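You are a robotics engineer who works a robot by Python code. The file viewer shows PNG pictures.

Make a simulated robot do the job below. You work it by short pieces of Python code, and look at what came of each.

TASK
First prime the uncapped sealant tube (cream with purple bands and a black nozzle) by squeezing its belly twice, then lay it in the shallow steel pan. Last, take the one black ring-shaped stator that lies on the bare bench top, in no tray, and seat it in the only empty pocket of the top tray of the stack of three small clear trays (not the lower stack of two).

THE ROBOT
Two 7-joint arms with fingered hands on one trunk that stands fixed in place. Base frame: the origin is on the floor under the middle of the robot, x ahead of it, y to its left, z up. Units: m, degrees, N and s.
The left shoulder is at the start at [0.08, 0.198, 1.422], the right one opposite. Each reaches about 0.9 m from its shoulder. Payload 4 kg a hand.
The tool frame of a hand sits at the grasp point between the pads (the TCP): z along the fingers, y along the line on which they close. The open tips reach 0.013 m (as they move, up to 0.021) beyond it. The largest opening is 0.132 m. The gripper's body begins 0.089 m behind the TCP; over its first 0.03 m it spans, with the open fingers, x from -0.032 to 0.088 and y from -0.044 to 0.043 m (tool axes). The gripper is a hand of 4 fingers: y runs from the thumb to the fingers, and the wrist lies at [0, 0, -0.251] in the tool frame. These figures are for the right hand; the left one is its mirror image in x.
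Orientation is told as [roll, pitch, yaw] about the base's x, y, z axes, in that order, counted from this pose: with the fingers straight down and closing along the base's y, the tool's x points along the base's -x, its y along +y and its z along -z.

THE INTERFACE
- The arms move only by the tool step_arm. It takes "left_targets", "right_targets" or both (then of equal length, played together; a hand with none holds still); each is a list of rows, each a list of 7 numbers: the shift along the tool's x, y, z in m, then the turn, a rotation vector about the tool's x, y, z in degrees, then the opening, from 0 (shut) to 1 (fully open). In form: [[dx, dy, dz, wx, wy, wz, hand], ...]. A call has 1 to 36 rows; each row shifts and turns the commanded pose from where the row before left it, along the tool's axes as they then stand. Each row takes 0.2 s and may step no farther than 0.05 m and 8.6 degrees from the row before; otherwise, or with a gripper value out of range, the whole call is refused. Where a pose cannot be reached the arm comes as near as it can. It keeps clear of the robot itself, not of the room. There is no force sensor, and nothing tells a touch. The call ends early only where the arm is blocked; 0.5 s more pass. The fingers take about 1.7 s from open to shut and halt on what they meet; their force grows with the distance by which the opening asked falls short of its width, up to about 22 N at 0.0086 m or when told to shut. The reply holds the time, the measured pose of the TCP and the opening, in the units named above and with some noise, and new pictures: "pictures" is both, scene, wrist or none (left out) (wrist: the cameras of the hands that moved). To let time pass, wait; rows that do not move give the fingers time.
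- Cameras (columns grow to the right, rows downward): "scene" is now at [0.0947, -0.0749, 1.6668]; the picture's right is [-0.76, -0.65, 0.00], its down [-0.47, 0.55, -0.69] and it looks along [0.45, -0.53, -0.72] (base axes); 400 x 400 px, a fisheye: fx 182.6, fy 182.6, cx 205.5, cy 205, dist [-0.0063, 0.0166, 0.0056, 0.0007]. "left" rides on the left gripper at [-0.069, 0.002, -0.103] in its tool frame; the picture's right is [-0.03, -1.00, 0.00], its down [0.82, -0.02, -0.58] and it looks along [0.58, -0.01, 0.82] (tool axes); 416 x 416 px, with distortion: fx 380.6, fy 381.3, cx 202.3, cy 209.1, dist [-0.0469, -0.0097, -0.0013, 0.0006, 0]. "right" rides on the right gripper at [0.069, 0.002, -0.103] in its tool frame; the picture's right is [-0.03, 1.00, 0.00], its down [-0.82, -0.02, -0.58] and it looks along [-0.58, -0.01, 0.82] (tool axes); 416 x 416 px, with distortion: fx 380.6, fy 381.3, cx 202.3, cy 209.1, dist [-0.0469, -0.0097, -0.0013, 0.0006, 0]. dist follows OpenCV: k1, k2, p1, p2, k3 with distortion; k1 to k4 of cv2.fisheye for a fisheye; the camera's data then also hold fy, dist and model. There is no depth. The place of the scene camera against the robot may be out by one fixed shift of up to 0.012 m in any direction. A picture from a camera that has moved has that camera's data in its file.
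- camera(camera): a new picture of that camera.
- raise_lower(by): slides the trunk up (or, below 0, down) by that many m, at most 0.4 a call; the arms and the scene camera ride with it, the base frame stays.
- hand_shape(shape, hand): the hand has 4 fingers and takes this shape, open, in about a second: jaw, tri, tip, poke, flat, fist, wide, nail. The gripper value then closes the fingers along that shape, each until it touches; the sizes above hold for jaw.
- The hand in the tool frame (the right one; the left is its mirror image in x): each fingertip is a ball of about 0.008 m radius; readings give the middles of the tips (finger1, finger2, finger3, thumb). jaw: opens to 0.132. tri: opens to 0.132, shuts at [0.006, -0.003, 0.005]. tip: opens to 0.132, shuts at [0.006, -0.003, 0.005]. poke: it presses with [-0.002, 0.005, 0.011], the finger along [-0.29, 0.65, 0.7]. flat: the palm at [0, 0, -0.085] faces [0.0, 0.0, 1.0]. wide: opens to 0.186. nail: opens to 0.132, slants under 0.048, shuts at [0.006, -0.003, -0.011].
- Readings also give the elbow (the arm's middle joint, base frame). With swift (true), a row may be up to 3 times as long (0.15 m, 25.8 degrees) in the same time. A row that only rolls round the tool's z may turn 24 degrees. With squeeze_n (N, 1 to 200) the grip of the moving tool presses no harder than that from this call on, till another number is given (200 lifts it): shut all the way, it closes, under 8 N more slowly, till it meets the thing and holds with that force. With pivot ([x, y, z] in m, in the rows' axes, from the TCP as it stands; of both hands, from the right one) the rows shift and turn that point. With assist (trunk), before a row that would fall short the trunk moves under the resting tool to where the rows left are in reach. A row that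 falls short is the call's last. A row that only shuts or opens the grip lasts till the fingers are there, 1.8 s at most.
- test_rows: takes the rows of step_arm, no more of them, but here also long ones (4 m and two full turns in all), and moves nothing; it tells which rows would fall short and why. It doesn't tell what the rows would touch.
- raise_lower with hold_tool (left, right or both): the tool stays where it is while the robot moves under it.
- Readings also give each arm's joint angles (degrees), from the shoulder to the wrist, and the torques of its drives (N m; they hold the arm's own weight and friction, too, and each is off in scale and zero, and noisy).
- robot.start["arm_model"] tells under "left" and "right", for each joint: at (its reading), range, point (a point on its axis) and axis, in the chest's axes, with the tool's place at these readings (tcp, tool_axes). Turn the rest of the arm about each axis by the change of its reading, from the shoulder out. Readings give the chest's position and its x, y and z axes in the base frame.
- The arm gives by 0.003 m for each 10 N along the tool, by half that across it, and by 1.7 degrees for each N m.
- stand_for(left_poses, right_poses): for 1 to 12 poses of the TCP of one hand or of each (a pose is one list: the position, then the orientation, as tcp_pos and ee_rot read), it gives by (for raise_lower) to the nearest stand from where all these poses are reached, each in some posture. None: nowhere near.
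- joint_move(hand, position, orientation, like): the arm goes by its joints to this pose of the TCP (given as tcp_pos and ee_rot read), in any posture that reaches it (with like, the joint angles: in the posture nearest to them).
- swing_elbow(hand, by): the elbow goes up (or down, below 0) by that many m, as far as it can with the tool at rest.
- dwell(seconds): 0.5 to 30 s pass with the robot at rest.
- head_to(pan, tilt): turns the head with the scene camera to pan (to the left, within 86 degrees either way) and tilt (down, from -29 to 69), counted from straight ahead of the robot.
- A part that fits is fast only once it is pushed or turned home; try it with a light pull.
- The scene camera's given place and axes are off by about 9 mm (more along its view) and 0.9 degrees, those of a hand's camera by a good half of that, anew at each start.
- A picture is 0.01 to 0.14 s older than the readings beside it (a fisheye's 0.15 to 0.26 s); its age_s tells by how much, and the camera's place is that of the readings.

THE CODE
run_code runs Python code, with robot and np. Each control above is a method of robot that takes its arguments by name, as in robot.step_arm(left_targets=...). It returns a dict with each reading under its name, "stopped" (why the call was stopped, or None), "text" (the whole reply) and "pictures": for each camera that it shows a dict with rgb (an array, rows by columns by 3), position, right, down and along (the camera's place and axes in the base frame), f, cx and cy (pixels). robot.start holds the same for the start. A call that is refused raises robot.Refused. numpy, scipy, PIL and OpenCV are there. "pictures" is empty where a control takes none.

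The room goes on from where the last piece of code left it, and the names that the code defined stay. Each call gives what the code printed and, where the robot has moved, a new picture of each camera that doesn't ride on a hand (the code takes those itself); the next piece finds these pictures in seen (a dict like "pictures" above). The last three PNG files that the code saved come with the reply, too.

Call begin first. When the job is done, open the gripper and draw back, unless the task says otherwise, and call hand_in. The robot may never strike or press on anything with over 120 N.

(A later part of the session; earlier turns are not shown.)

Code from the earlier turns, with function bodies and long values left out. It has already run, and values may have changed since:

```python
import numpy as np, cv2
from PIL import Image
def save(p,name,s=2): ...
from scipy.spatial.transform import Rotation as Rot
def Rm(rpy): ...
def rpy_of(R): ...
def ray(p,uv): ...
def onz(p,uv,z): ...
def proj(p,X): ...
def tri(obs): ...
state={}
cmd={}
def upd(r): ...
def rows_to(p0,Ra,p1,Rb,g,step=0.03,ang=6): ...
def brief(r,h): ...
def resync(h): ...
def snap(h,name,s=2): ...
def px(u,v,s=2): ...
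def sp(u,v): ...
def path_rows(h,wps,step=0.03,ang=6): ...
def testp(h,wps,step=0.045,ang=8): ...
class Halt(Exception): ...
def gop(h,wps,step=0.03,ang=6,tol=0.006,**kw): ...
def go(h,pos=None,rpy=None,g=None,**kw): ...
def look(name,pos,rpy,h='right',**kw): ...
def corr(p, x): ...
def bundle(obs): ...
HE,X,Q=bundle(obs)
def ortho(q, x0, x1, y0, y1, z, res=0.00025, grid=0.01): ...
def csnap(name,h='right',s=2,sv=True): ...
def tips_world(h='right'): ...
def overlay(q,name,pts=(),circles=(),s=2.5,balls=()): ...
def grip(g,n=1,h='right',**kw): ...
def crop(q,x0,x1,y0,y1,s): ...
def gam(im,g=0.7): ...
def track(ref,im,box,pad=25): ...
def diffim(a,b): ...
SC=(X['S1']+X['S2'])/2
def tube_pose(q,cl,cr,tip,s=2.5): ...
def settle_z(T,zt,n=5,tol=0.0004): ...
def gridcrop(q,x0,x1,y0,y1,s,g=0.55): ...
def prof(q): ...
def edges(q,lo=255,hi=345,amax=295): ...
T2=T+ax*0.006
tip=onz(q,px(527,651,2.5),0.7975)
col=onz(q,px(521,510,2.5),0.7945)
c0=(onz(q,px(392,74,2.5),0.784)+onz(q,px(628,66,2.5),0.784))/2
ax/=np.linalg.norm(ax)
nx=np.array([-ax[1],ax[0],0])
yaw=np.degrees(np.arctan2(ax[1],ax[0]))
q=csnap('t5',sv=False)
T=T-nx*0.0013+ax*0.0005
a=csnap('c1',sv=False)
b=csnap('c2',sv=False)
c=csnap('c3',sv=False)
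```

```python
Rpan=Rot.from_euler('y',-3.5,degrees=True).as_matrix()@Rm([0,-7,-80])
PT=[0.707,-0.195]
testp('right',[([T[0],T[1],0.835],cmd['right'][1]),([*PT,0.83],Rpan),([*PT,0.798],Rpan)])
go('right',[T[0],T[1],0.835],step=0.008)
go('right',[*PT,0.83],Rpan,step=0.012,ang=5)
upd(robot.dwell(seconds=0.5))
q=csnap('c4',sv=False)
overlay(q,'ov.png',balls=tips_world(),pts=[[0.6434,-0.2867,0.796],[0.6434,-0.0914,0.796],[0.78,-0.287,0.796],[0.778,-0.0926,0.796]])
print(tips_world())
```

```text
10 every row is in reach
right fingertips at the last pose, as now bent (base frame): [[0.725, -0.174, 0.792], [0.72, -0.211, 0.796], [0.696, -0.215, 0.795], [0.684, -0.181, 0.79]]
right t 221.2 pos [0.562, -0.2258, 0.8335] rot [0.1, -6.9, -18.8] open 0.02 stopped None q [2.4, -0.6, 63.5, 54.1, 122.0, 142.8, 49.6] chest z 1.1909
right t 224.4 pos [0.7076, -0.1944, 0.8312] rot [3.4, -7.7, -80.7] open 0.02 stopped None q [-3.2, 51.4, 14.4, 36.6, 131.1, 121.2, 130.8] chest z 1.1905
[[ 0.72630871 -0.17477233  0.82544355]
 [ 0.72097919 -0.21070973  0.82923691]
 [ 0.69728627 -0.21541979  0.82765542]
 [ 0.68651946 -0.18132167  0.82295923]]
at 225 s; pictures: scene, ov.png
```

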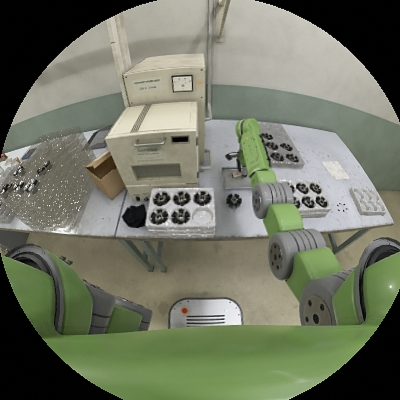

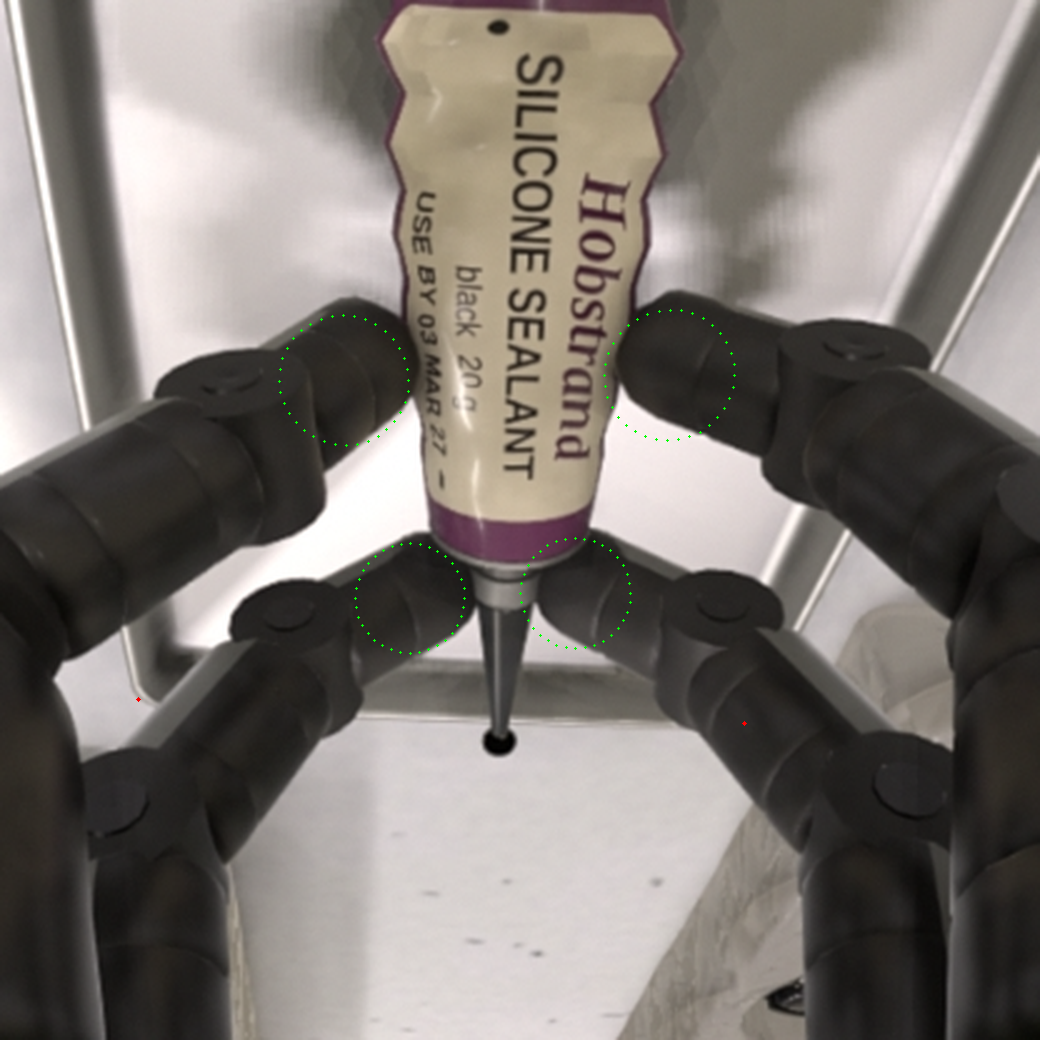

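```python
go('right',[*PT,0.807],step=0.006)
tq0=np.mean([upd(robot.dwell(seconds=0.5))['right_joint torques'] for i in range(2)],0)
for z in (0.804,0.802,0.8005,0.799,0.7975):
    rows,c=path_rows('right',[([*PT,z],Rpan)]); robot.step_arm(right_targets=rows); cmd['right']=c
    tq=np.mean([upd(robot.dwell(seconds=0.5))['right_joint torques'] for i in range(2)],0)
    F=(tq0[1:4]-tq[1:4]).sum()/(0.63+0.5+0.33)
    print(z,round(F,1),state['right_tcp_pos'],state['right_opening'])
    if F>1.0: break
a=csnap('c5',sv=False)
grip(0.28,4)
b=csnap('c6',sv=False)
go('right',[*PT,0.83],step=0.008)
Image.fromarray(np.hstack([a['rgb'],b['rgb']])).resize((1664,832),Image.LANCZOS).save('ov.png')
go('right',[0.62,-0.19,0.87],[0,-5,0],ang=8)
upd(robot.dwell(seconds=0.5)); csnap('c7')
```

```text
right t 226.5 pos [0.7081, -0.1939, 0.8077] rot [3.4, -7.7, -80.7] open 0.02 stopped None q [-3.1, 51.8, 11.2, 36.4, 133.8, 116.6, 133.7] chest z 1.1905
0.804 0.1 [0.7059, -0.1941, 0.8055] 0.02
0.802 0.1 [0.7061, -0.1936, 0.8018] 0.02
0.8005 0.3 [0.7075, -0.1941, 0.801] 0.0212
0.799 2.8 [0.7066, -0.1938, 0.8008] 0.0208
t 235.4 open 0.0423 [0.7083, -0.1931, 0.8028] [[0.0173, 0.0275, 0.0049], [-0.0189, 0.0251, 0.0046], [-0.0175, -0.0258, 0.005], [0.0181, -0.0311, 0.0045]] [0.23, 15.09, 8.82, 4.01, -0.07, 0.14, -0.15] None
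right t 236.6 pos [0.707, -0.1937, 0.8309] rot [3.5, -7.7, -80.6] open 0.0371 stopped None q [-3.2, 51.1, 14.4, 37.2, 130.9, 121.5, 130.5] chest z 1.1914
right t 239.4 pos [0.6187, -0.188, 0.8719] rot [0.1, -5.1, 0.2] open 0.0371 stopped None q [-0.9, 17.7, 58.1, 38.9, 125.2, 141.3, 35.8] chest z 1.1936
at 240 s; pictures: scene, ov.png, c7.png
```

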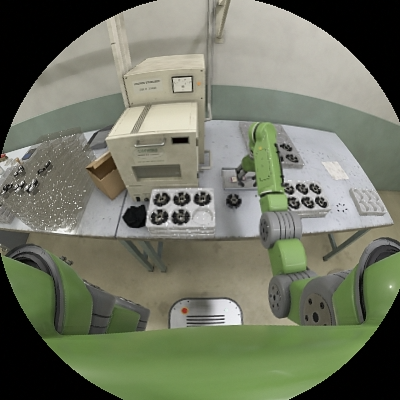

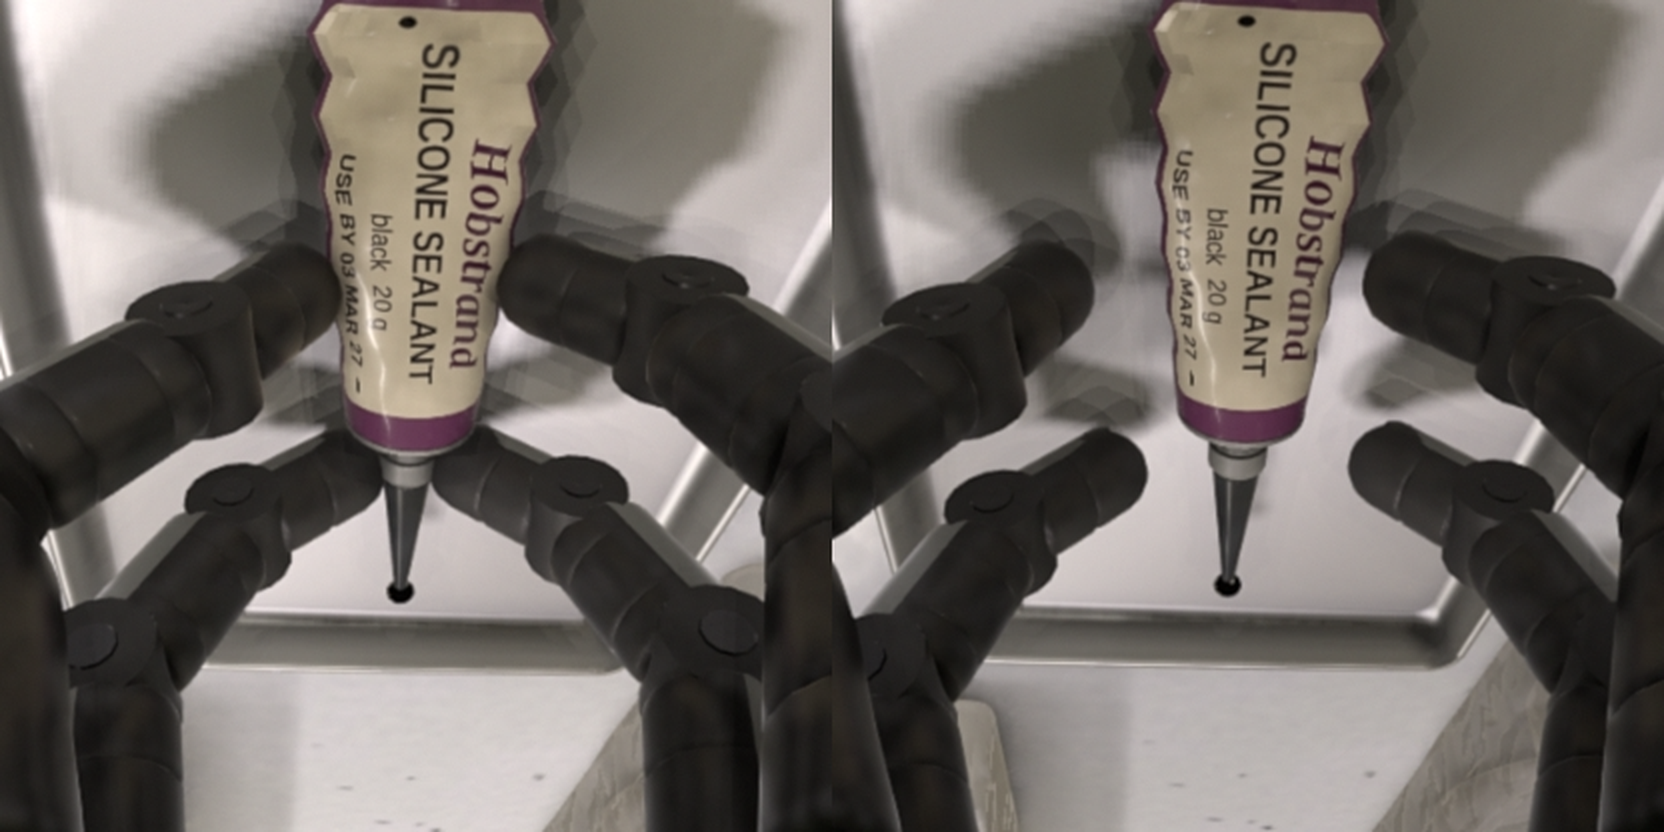

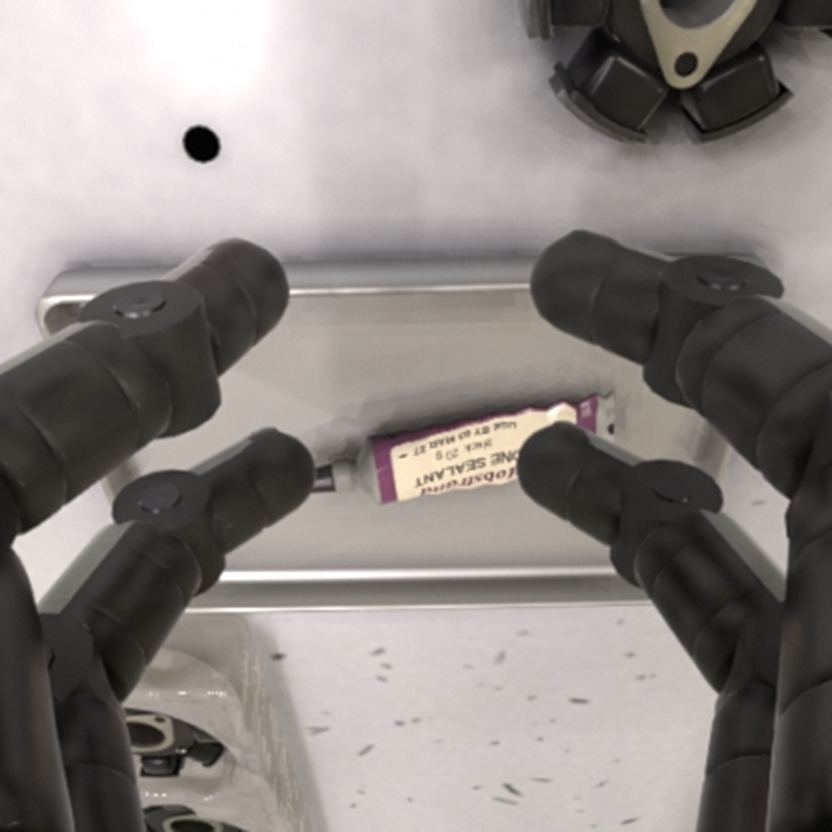

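```python
PC=np.array([0.4462,0.0085])
def stretch(im,lo=140,hi=235): return np.clip((im.astype(float)-lo)/(hi-lo)*255,0,255).astype(np.uint8)
def ortho2(q,c,z,half=0.055,res=0.00024,rads=()):
    q2=dict(q);q2['rgb']=stretch(q['rgb'])
    im=ortho(q2,c[0]-half,c[0]+half,c[1]-half,c[1]+half,z,res=res)
    for r_ in rads:
        for a in np.linspace(0,2*np.pi,60,endpoint=False):
            cv2.circle(im,(int(round((half+r_*np.cos(a))/res)),int(round((half+r_*np.sin(a))/res))),1,(0,200,0),-1)
    return im
Image.fromarray(np.vstack([np.hstack([ortho2(Q[v],PC,z,rads=[r_]) for v in ('r3','r4','r5','r6')]) for z,r_ in ((0.851,0.034),(0.868,0.038))])).save('o.png')
print('corner near-right',tri([(Q['r3'],px(303,158)),(Q['r4'],px(192,197)),(Q['r5'],px(531,138)),(Q['r6'],px(706,291))]))
print('corner far-right',tri([(Q['r3'],px(336,560)),(Q['r4'],px(262,722)),(Q['r5'],px(128,470)),(Q['r6'],px(130,303))]))
```

```text
corner near-right (array([ 0.40491865, -0.03065358,  0.87800821]), [array([-0. ,  0.4]), array([ 0.4, -0.7]), array([-0.9, -1. ]), array([-0. ,  0.9])])
corner far-right (array([ 0.56933617, -0.03246685,  0.87945144]), [array([ 2.2, -0.4]), array([-2.7, -1.3]), array([-0.9,  1.3]), array([-0.2, -0.3])])
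at 240 s; pictures: o.png
```

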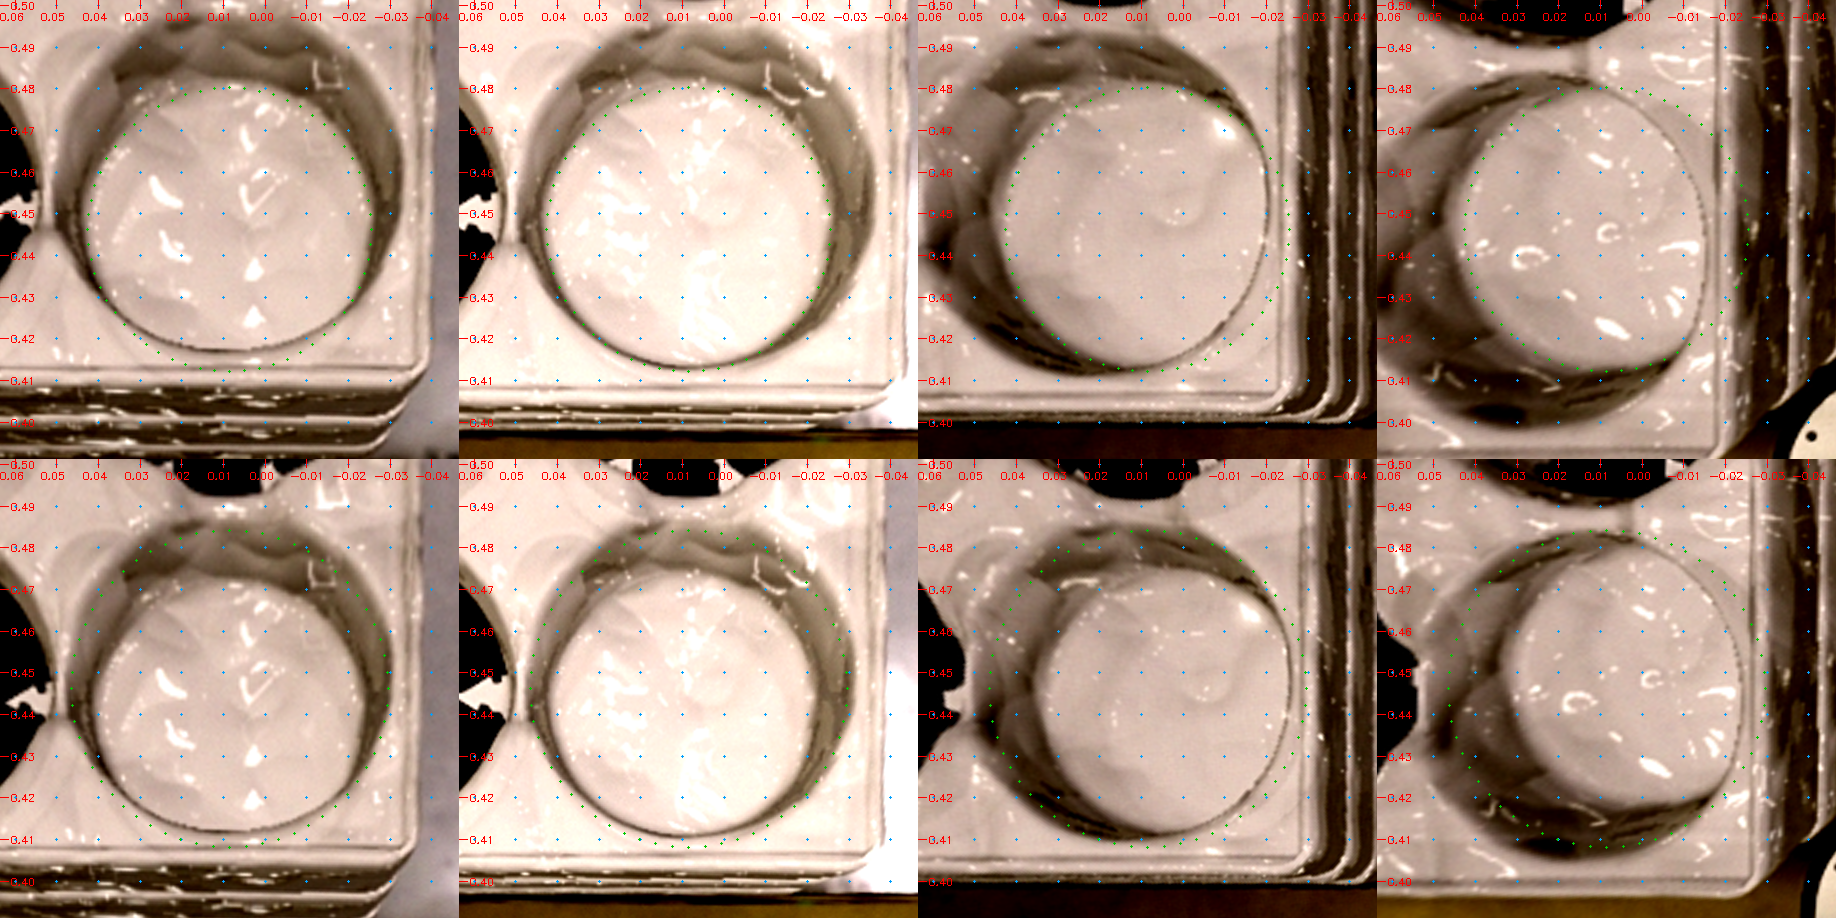

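```python
Image.fromarray(np.vstack([np.hstack([ortho2(Q[v],PC,z,rads=[r_]) for v in ('r3','r4','r5','r6')]) for z,r_ in ((0.8535,0.035),(0.875,0.038))])).save('o.png')
go('right',[SC[0],SC[1],0.845],[0,0,-30],g=0.58)
go('right',[SC[0],SC[1],0.82],step=0.012)
upd(robot.dwell(seconds=0.5))
q=csnap('s1',sv=False)
overlay(q,'ov.png',pts=[X['S1'],X['S2']],balls=tips_world(),circles=[([SC[0],SC[1],0.794],0.034)])
```

```text
right t 241.5 pos [0.5692, -0.1296, 0.8461] rot [0.1, -0.2, -30.1] open 0.0756 stopped None q [-8.0, 10.2, 58.7, 46.1, 115.8, 152.7, 63.8] chest z 1.1938
right t 242.5 pos [0.5721, -0.1287, 0.8212] rot [0.0, -0.1, -30.1] open 0.0756 stopped None q [-7.9, 10.1, 54.1, 48.1, 120.9, 146.6, 68.9] chest z 1.1967
at 243 s; pictures: scene, o.png, ov.png
```

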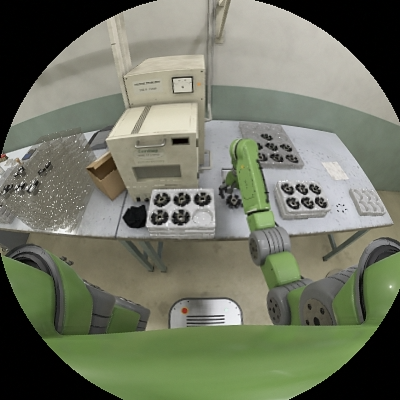

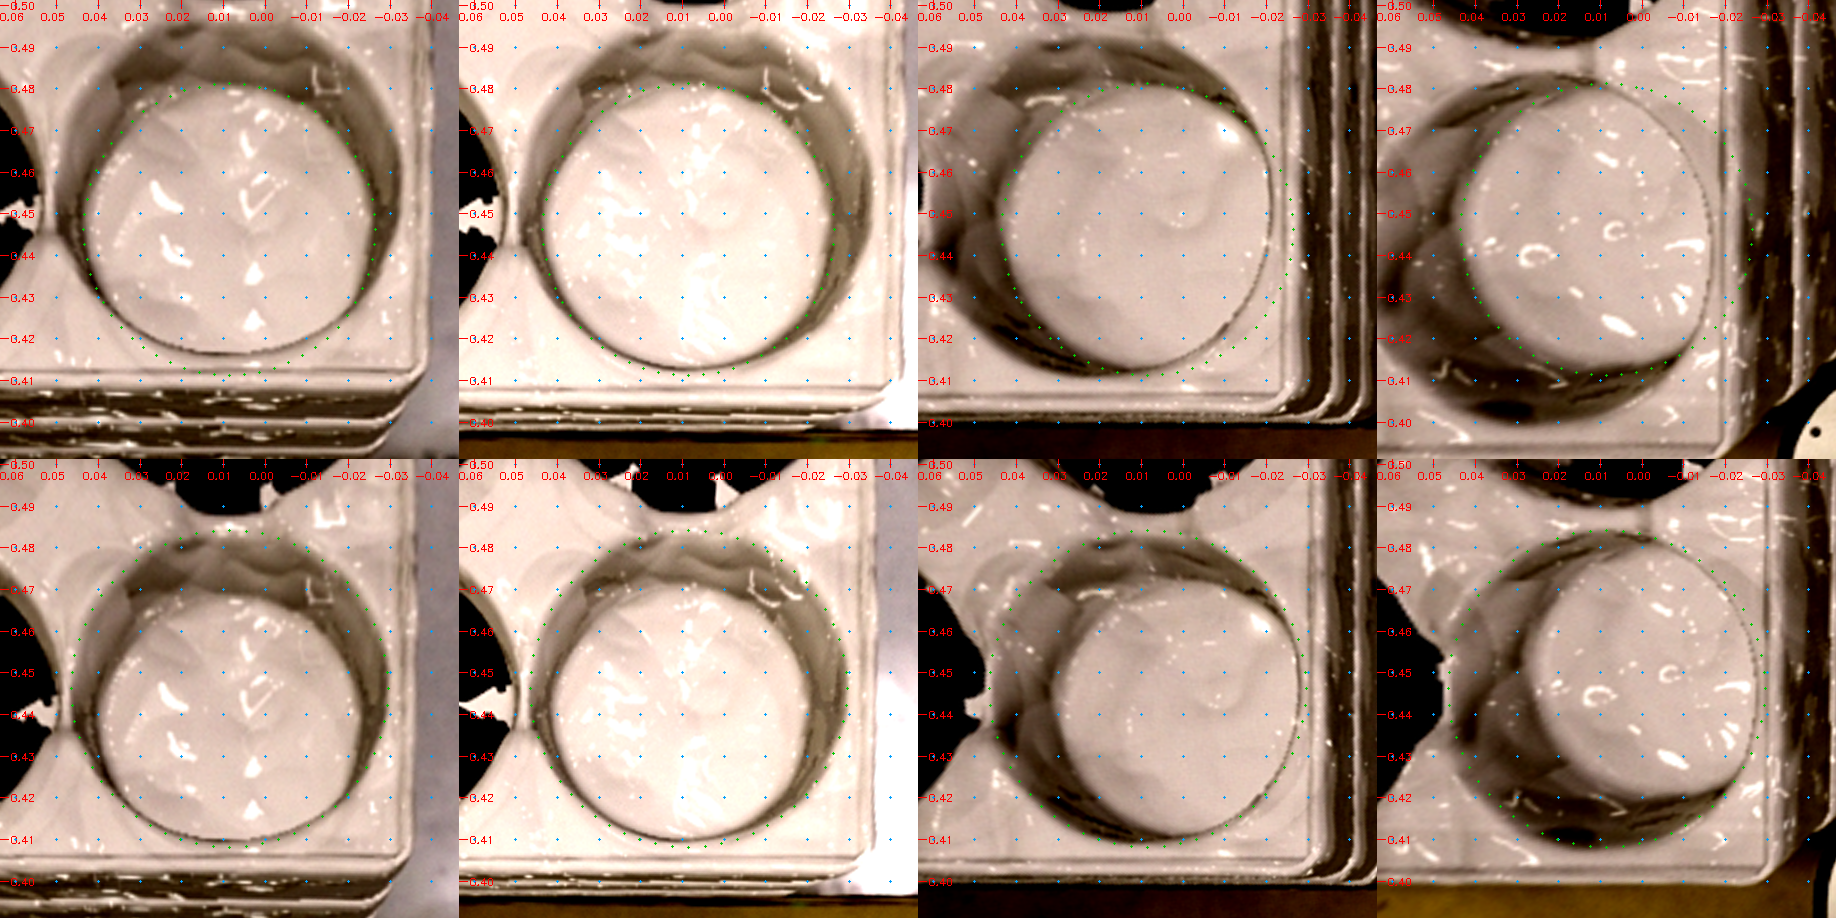

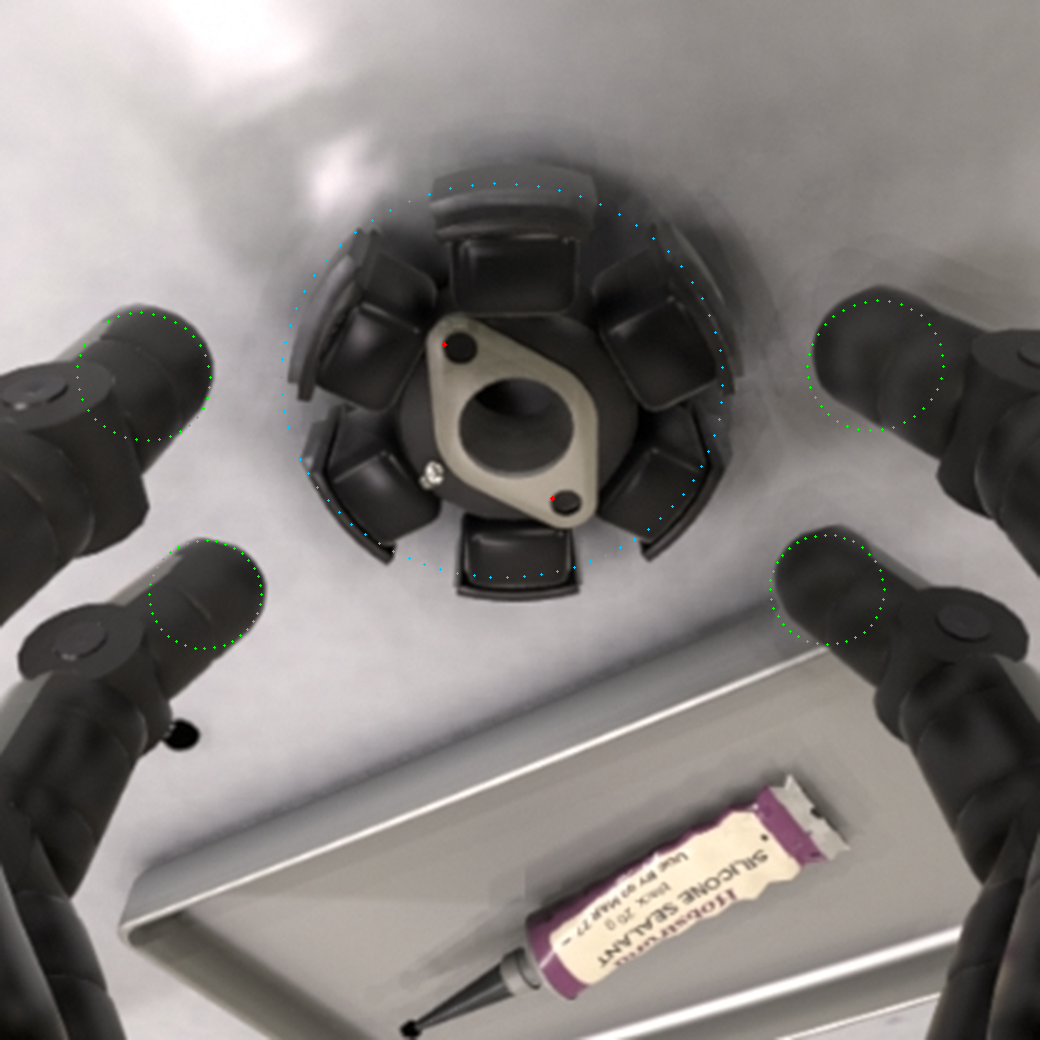

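```python
S=np.array([0.5718,-0.1292])
go('right',[*S,0.804],step=0.008)
go('right',[*S,0.7985],step=0.004)
upd(robot.dwell(seconds=0.5)); print(state['right_tcp_pos'])
grip(0.0,5,squeeze_n=4); grip(0.0,4,squeeze_n=12)
a=csnap('n1',sv=False)
go('right',[*S,0.808],step=0.003)
upd(robot.dwell(seconds=0.5)); b=csnap('n2',sv=False); print(state['right_fingertips'],state['right_opening'],state['right_joint torques'])
upd(robot.dwell(seconds=3.0)); c=csnap('n3',sv=False); print(state['right_fingertips'],state['right_opening'],state['right_joint torques'])
for n in ('n2','n3'): print(track(a['rgb'],Q[n]['rgb'],(160,250,150,250)))
Image.fromarray(np.hstack([a['rgb'],b['rgb'],c['rgb']])).resize((1872,624),Image.LANCZOS).save('ov.png')
```

```text
right t 243.9 pos [0.5705, -0.129, 0.8041] rot [0.0, -0.1, -30.1] open 0.0756 stopped None q [-8.0, 10.3, 51.9, 49.3, 122.3, 144.8, 70.3] chest z 1.1904
right t 244.7 pos [0.5707, -0.1294, 0.7991] rot [0.0, -0.2, -29.9] open 0.0756 stopped None q [-8.0, 10.6, 50.7, 49.8, 123.2, 143.7, 71.1] chest z 1.1904
[0.5705, -0.1295, 0.7989]
t 247.2 open 0.0576 [0.5704, -0.1295, 0.7987] [[0.0175, 0.0359, 0.0052], [-0.0182, 0.0359, 0.0048], [-0.0179, -0.0368, 0.0044], [0.0177, -0.0364, 0.0046]] [-0.04, 13.16, 11.72, 5.98, 0.03, 0.08, -0.12] None
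t 248.1 open 0.0555 [0.5705, -0.1295, 0.7986] [[0.0172, 0.0351, 0.0052], [-0.0175, 0.0353, 0.0049], [-0.0177, -0.0362, 0.0056], [0.0183, -0.0356, 0.0045]] [0.09, 13.46, 11.71, 6.04, 0.07, 0.06, -0.11] None
right t 249.2 pos [0.5722, -0.1288, 0.8081] rot [0.0, -0.2, -29.9] open 0.0555 stopped None q [-7.9, 10.6, 52.5, 48.9, 121.7, 145.5, 69.6] chest z 1.1904
[[0.0172, 0.0351, 0.0052], [-0.0175, 0.0353, 0.0049], [-0.0177, -0.0362, 0.0056], [0.0183, -0.0356, 0.0045]] 0.0555 [-0.25, 13.76, 12.15, 6.63, 0.0, 0.03, -0.06]
[[0.0172, 0.0351, 0.0052], [-0.0175, 0.0353, 0.0049], [-0.0177, -0.0362, 0.0056], [0.0183, -0.0356, 0.0045]] 0.0555 [-0.19, 14.02, 12.43, 7.2, 0.04, 0.04, -0.14]
(0.25, -0.25, 0.98)
(0.25, -0.25, 0.98)
at 253 s; pictures: scene, ov.png
```

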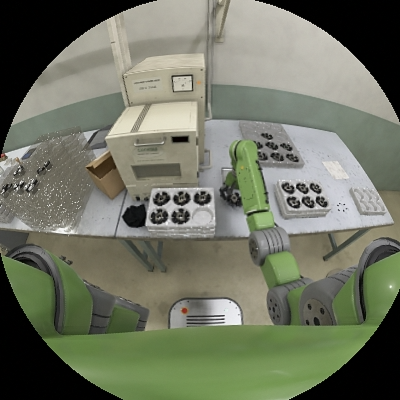

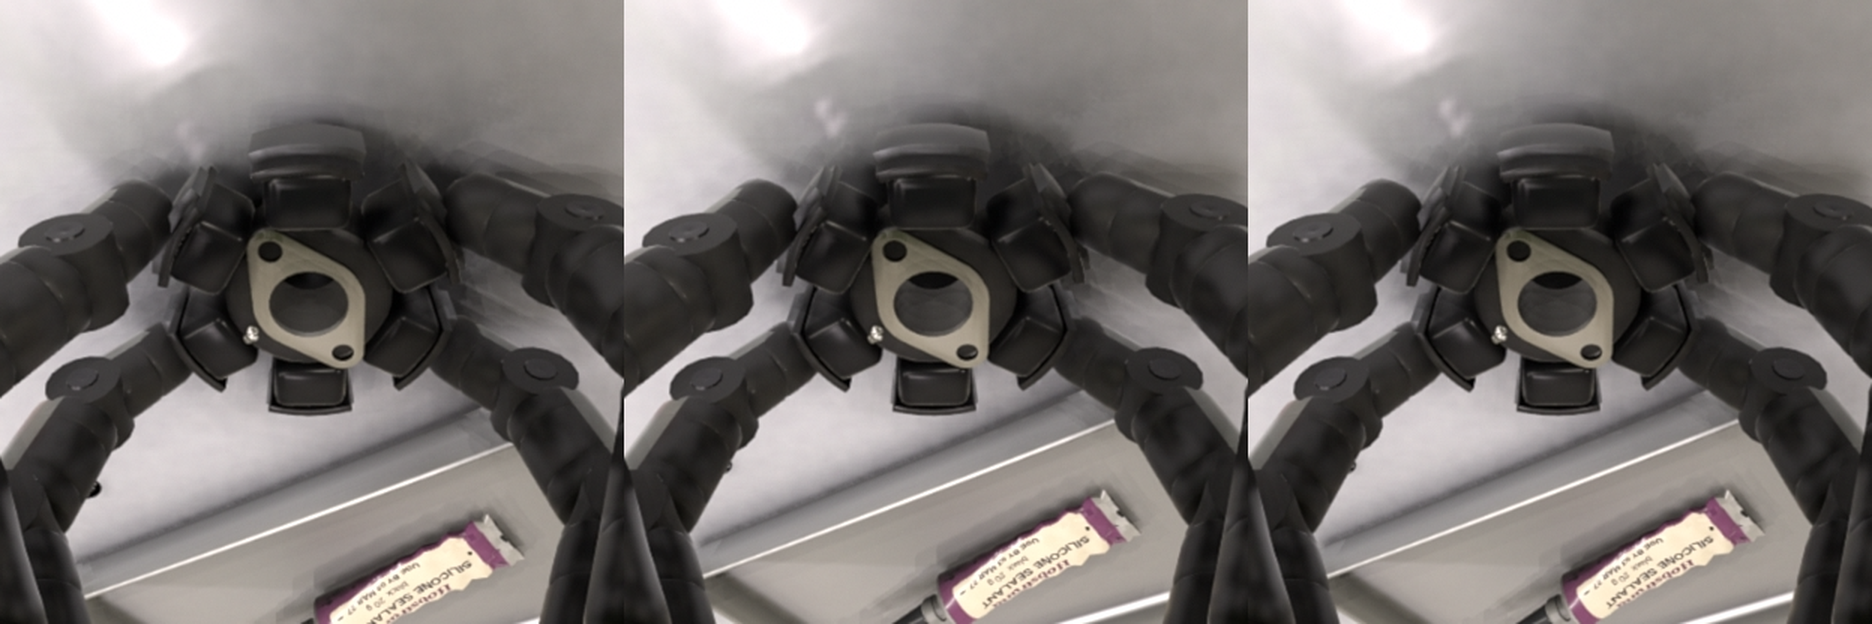

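```python
r=upd(robot.raise_lower(by=0.14)); brief(r,'right'); resync('right')
PC=np.array([0.4462,0.0087])
testp('right',[([0.52,-0.10,0.935],[0,0,-30]),([*PC,0.93],[0,0,-30]),([*PC,0.888],[0,0,-30])],step=0.02)
print(robot.stand_for(right_poses=[[*map(float,PC),0.93,0,0,-30],[*map(float,PC),0.888,0,0,-30]])['text'])
```

```text
right t 254.9 pos [0.5712, -0.1285, 0.949] rot [0.0, -0.2, -29.9] open 0.0555 stopped None q [-8.0, 10.3, 53.4, 48.3, 121.6, 145.7, 69.6] chest z 1.3281
14 every row is in reach
right fingertips at the last pose, as now bent (base frame): [[0.448, 0.049, 0.884], [0.479, 0.031, 0.883], [0.444, -0.031, 0.883], [0.412, -0.012, 0.883]]
by: 0.0
at 255 s; pictures: scene
```

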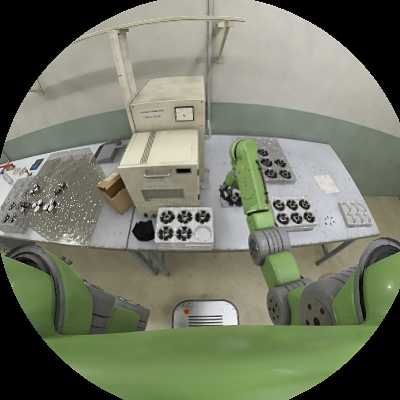

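```python
gop('right',[([0.52,-0.10,0.937],[0,0,-30]),([*PC,0.928],[0,0,-30])],step=0.015)
upd(robot.dwell(seconds=0.8))
q=csnap('n4',sv=False)
print(track(Q['n1']['rgb'],q['rgb'],(160,250,150,250)),state['right_tcp_pos'],state['right_ee_rot'],state['right_elbow'])
overlay(q,'ov.png',pts=[X[k] for k in ('A1','A2','B1','B2','C1','C2')],circles=[([*PC,0.875],0.038)])
```

```text
right t 258.1 pos [0.4449, 0.0096, 0.9287] rot [0.2, 0.3, -29.9] open 0.0555 stopped None q [-29.1, -9.2, 59.8, 63.7, 117.2, 151.7, 86.0] chest z 1.3324
(0.5, 0.25, 0.8) [0.4446, 0.0099, 0.9284] [0.2, 0.3, -29.9] [0.1904, -0.1364, 1.0892]
at 259 s; pictures: scene, ov.png
```

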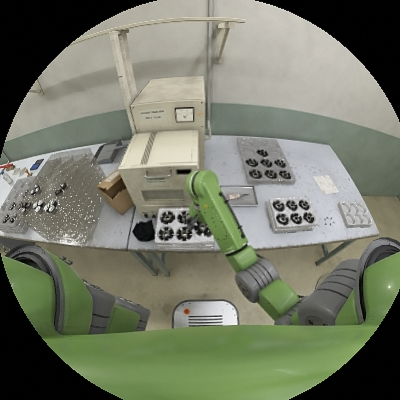

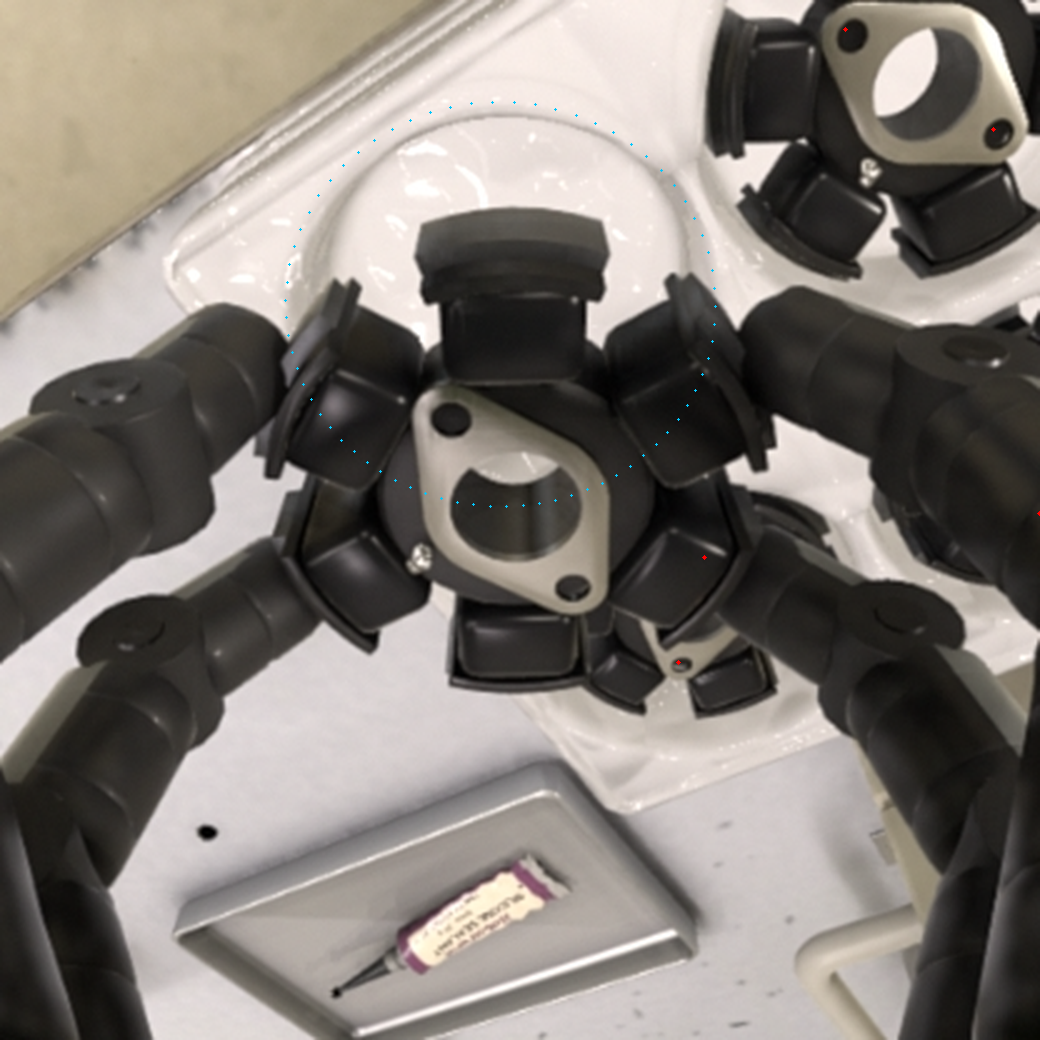

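```python
def offset(q,h1,h2,marks):
    zt=state['right_tcp_pos'][2]+0.0012
    a=onz(q,px(*h1,2.5),zt);b=onz(q,px(*h2,2.5),zt); sc=(a+b)/2
    d=np.mean([onz(q,px(*u,2.5),X[k][2])-X[k] for k,u in marks.items()],0)
    off=(PC+d[:2])-sc[:2]
    print('hole spacing',np.linalg.norm(a-b).round(4),'stator',sc.round(4),'mark shift',d.round(4),'offset',off.round(4))
    return off
off=offset(q,(451,419),(572,588),dict(A1=(851,35),A2=(998,133),B2=(681,665)))
W=np.array(state['right_tcp_pos'][:2])+off; print('wanted TCP',W)
go('right',[*W,0.912],step=0.006)
go('right',[*W,0.901],step=0.004)
upd(robot.dwell(seconds=0.8))
q=csnap('n5',sv=False)
overlay(q,'ov.png',pts=[X[k] for k in ('A1','A2','B1','B2','C1','C2')],circles=[([*PC,0.875],0.038)])
print(state['right_tcp_pos'],state['right_ee_rot'])
```

```text
hole spacing 0.0311 stator [0.4487 0.0101 0.9296] mark shift [0.0011 0.0004 0.    ] offset [-0.0013 -0.001 ]
wanted TCP [0.44328218 0.0089432 ]
right t 260.0 pos [0.4439, 0.0099, 0.9131] rot [0.2, 0.3, -29.9] open 0.0555 stopped None q [-29.4, -8.9, 55.9, 66.1, 119.6, 148.8, 88.7] chest z 1.3324
right t 261.1 pos [0.4439, 0.0105, 0.9026] rot [0.2, 0.3, -29.9] open 0.0555 stopped None q [-29.5, -8.1, 52.9, 67.2, 121.6, 146.4, 90.7] chest z 1.3324
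[0.4439, 0.0104, 0.9027] [0.2, 0.3, -29.9]
at 262 s; pictures: scene, ov.png
```

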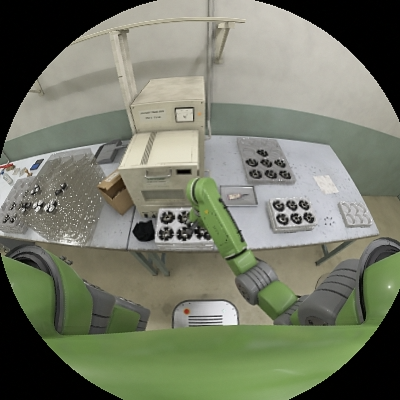

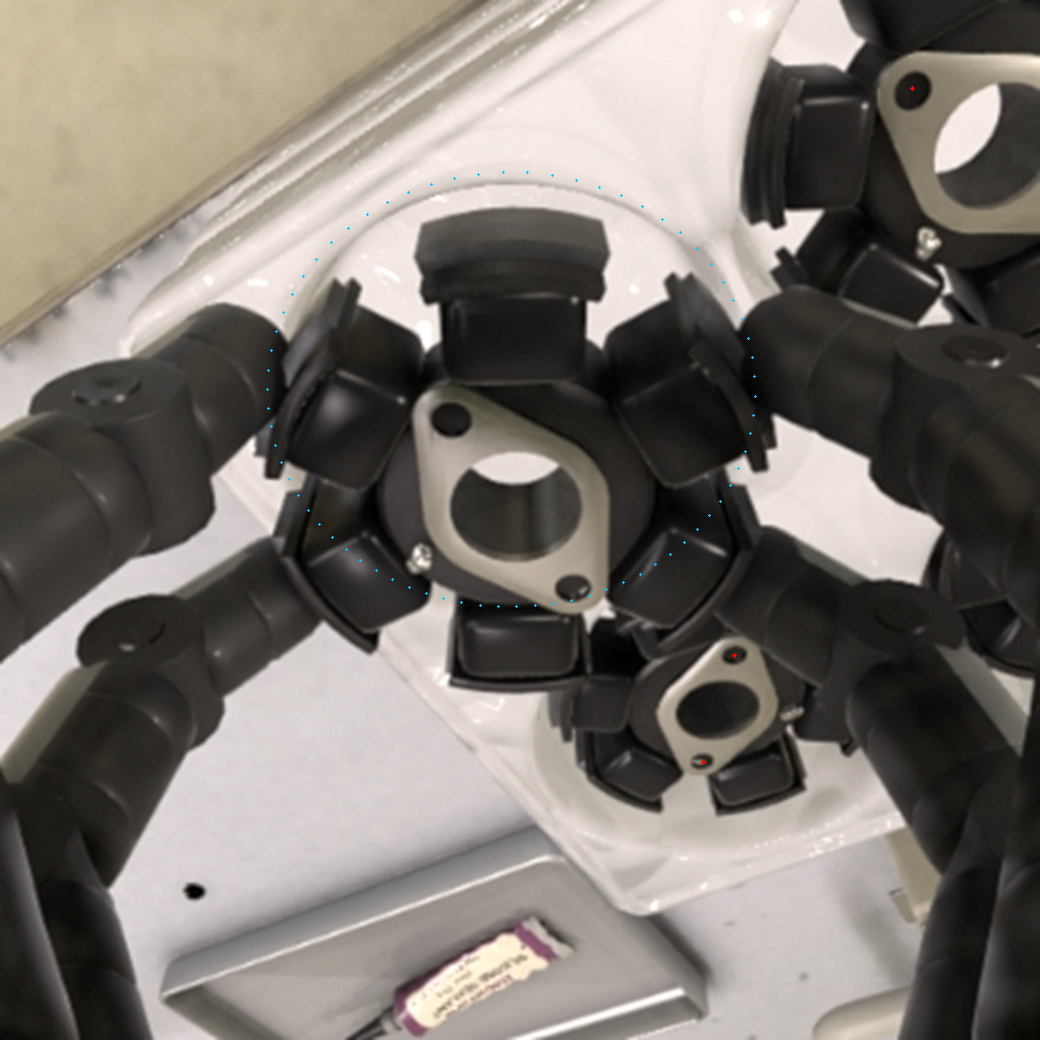

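```python
off=offset(q,(451,419),(572,588),dict(A1=(912,90),B1=(735,656),B2=(702,761)))
W=W+off; print(W)
go('right',[*W,0.899],step=0.004)
tq0=np.mean([upd(robot.dwell(seconds=0.5))['right_joint torques'] for i in range(3)],0)
for z in (0.896,0.894,0.892,0.8905,0.889,0.8875,0.886):
    rows,c=path_rows('right',[([*W,z],[0,0,-30])]); robot.step_arm(right_targets=rows); cmd['right']=c
    tq=np.mean([upd(robot.dwell(seconds=0.5))['right_joint torques'] for i in range(2)],0)
    F=(tq0[1:4]-tq[1:4]).sum()/(0.42+0.45+0.29)
    q=csnap('n6',sv=False)
    print(z,round(F,1),state['right_tcp_pos'],state['right_ee_rot'],track(Q['n5']['rgb'],q['rgb'],(160,250,150,250)))
    if F>1.3: break
overlay(q,'ov.png',pts=[X[k] for k in ('A1','A2','B1','B2','C1','C2')],circles=[([*PC,0.875],0.038)])
```

```text
hole spacing 0.0308 stator [0.444  0.0108 0.9039] mark shift [0. 0. 0.] offset [ 0.0022 -0.0021]
[0.44548156 0.00688103]
right t 262.6 pos [0.4443, 0.0082, 0.8999] rot [0.2, 0.3, -29.9] open 0.0555 stopped None q [-29.0, -7.9, 52.4, 67.3, 122.0, 145.8, 90.7] chest z 1.3324
0.896 0.2 [0.4442, 0.0073, 0.8972] [0.2, 0.3, -29.9] (-0.25, 0.0, 0.99)
0.894 0.1 [0.446, 0.0088, 0.8942] [0.2, 0.3, -29.9] (-0.25, 0.0, 0.98)
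0.892 2.7 [0.4448, 0.0087, 0.8929] [0.1, 0.2, -29.9] (-0.5, -0.25, 0.98)
at 269 s; pictures: scene, ov.png
```

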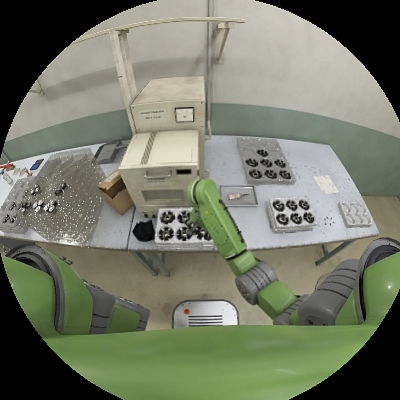

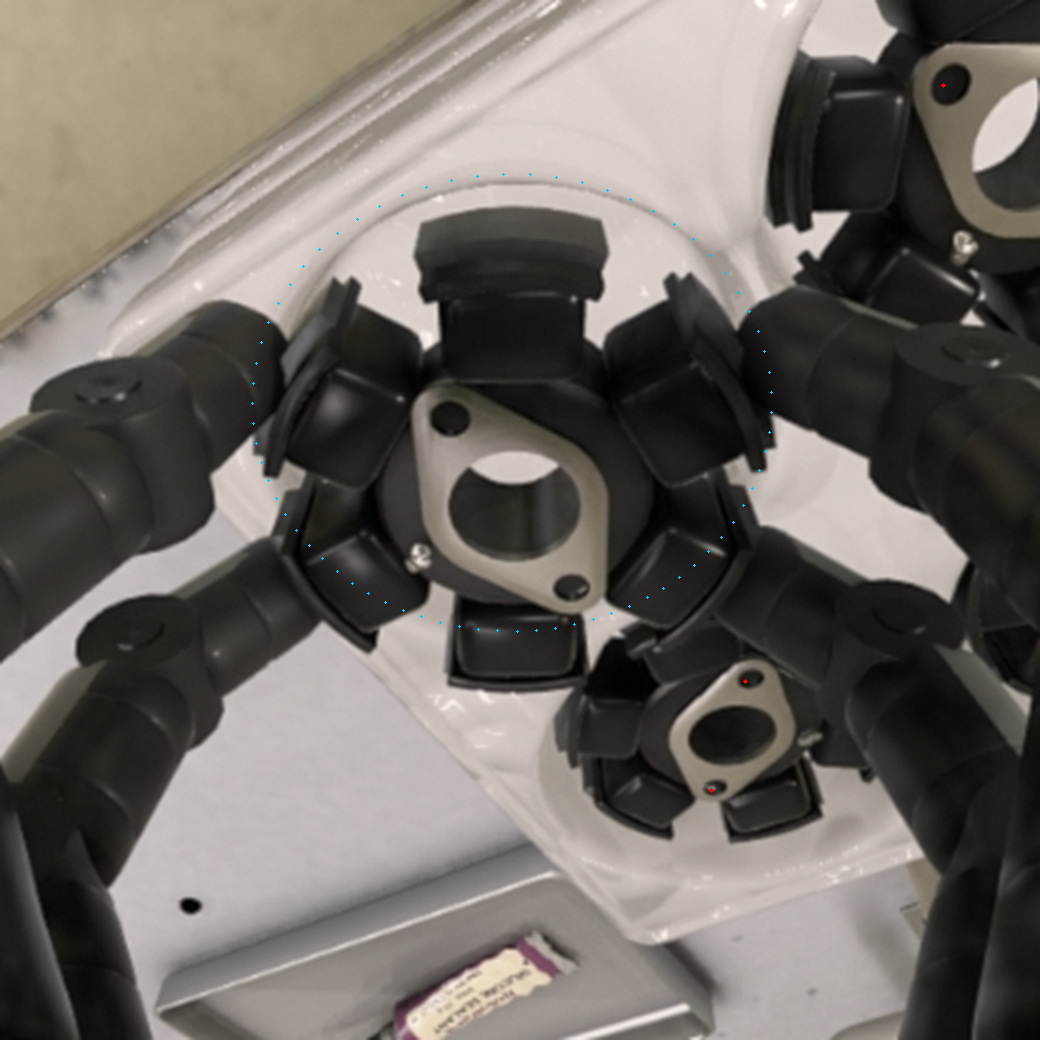

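```python
off=offset(q,(450,418),(571,587),dict(A1=(950,84),B1=(750,679),B2=(714,788)))
if np.linalg.norm(off)<0.0018:
    go('right',[*W,0.8932])
    upd(robot.dwell(seconds=0.5)); print(state['right_tcp_pos'],state['right_joint torques'])
    grip(0.0,2,squeeze_n=6)
    grip(0.52,3)
    a=csnap('n7',sv=False)
    go('right',[*W,0.93],step=0.008)
    upd(robot.dwell(seconds=0.8))
    b=csnap('n8',sv=False)
    Image.fromarray(np.hstack([a['rgb'],b['rgb']])).resize((1664,832),Image.LANCZOS).save('ov.png')
```

```text
hole spacing 0.031 stator [0.446  0.0094 0.8941] mark shift [0.0001 0.0009 0.    ] offset [0.0002 0.0002]
right t 270.0 pos [0.4446, 0.0085, 0.8933] rot [0.1, 0.3, -29.9] open 0.0555 stopped None q [-29.1, -7.5, 50.9, 67.8, 123.0, 144.5, 91.8] chest z 1.3323
[0.445, 0.0082, 0.8945] [0.17, 10.29, 11.23, 6.86, 0.04, 0.05, -0.09]
t 271.4 open 0.056 [0.445, 0.0082, 0.8946] [[0.0183, 0.0361, 0.0051], [-0.0179, 0.0362, 0.0046], [-0.0179, -0.0367, 0.005], [0.0192, -0.0363, 0.0045]] [0.09, 10.27, 11.35, 6.31, 0.04, 0.06, -0.09] None
t 273.0 open 0.0676 [0.4449, 0.0081, 0.8942] [[0.0183, 0.0415, 0.0047], [-0.0172, 0.0417, 0.0048], [-0.0178, -0.0418, 0.0044], [0.0195, -0.0414, 0.0049]] [0.05, 9.29, 10.73, 6.04, 0.03, 0.07, -0.08] None
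right t 274.4 pos [0.4453, 0.0075, 0.9309] rot [0.2, 0.3, -29.9] open 0.0677 stopped None q [-29.0, -9.6, 60.0, 64.4, 116.3, 152.8, 85.0] chest z 1.3324
at 275 s; pictures: scene, ov.png
```

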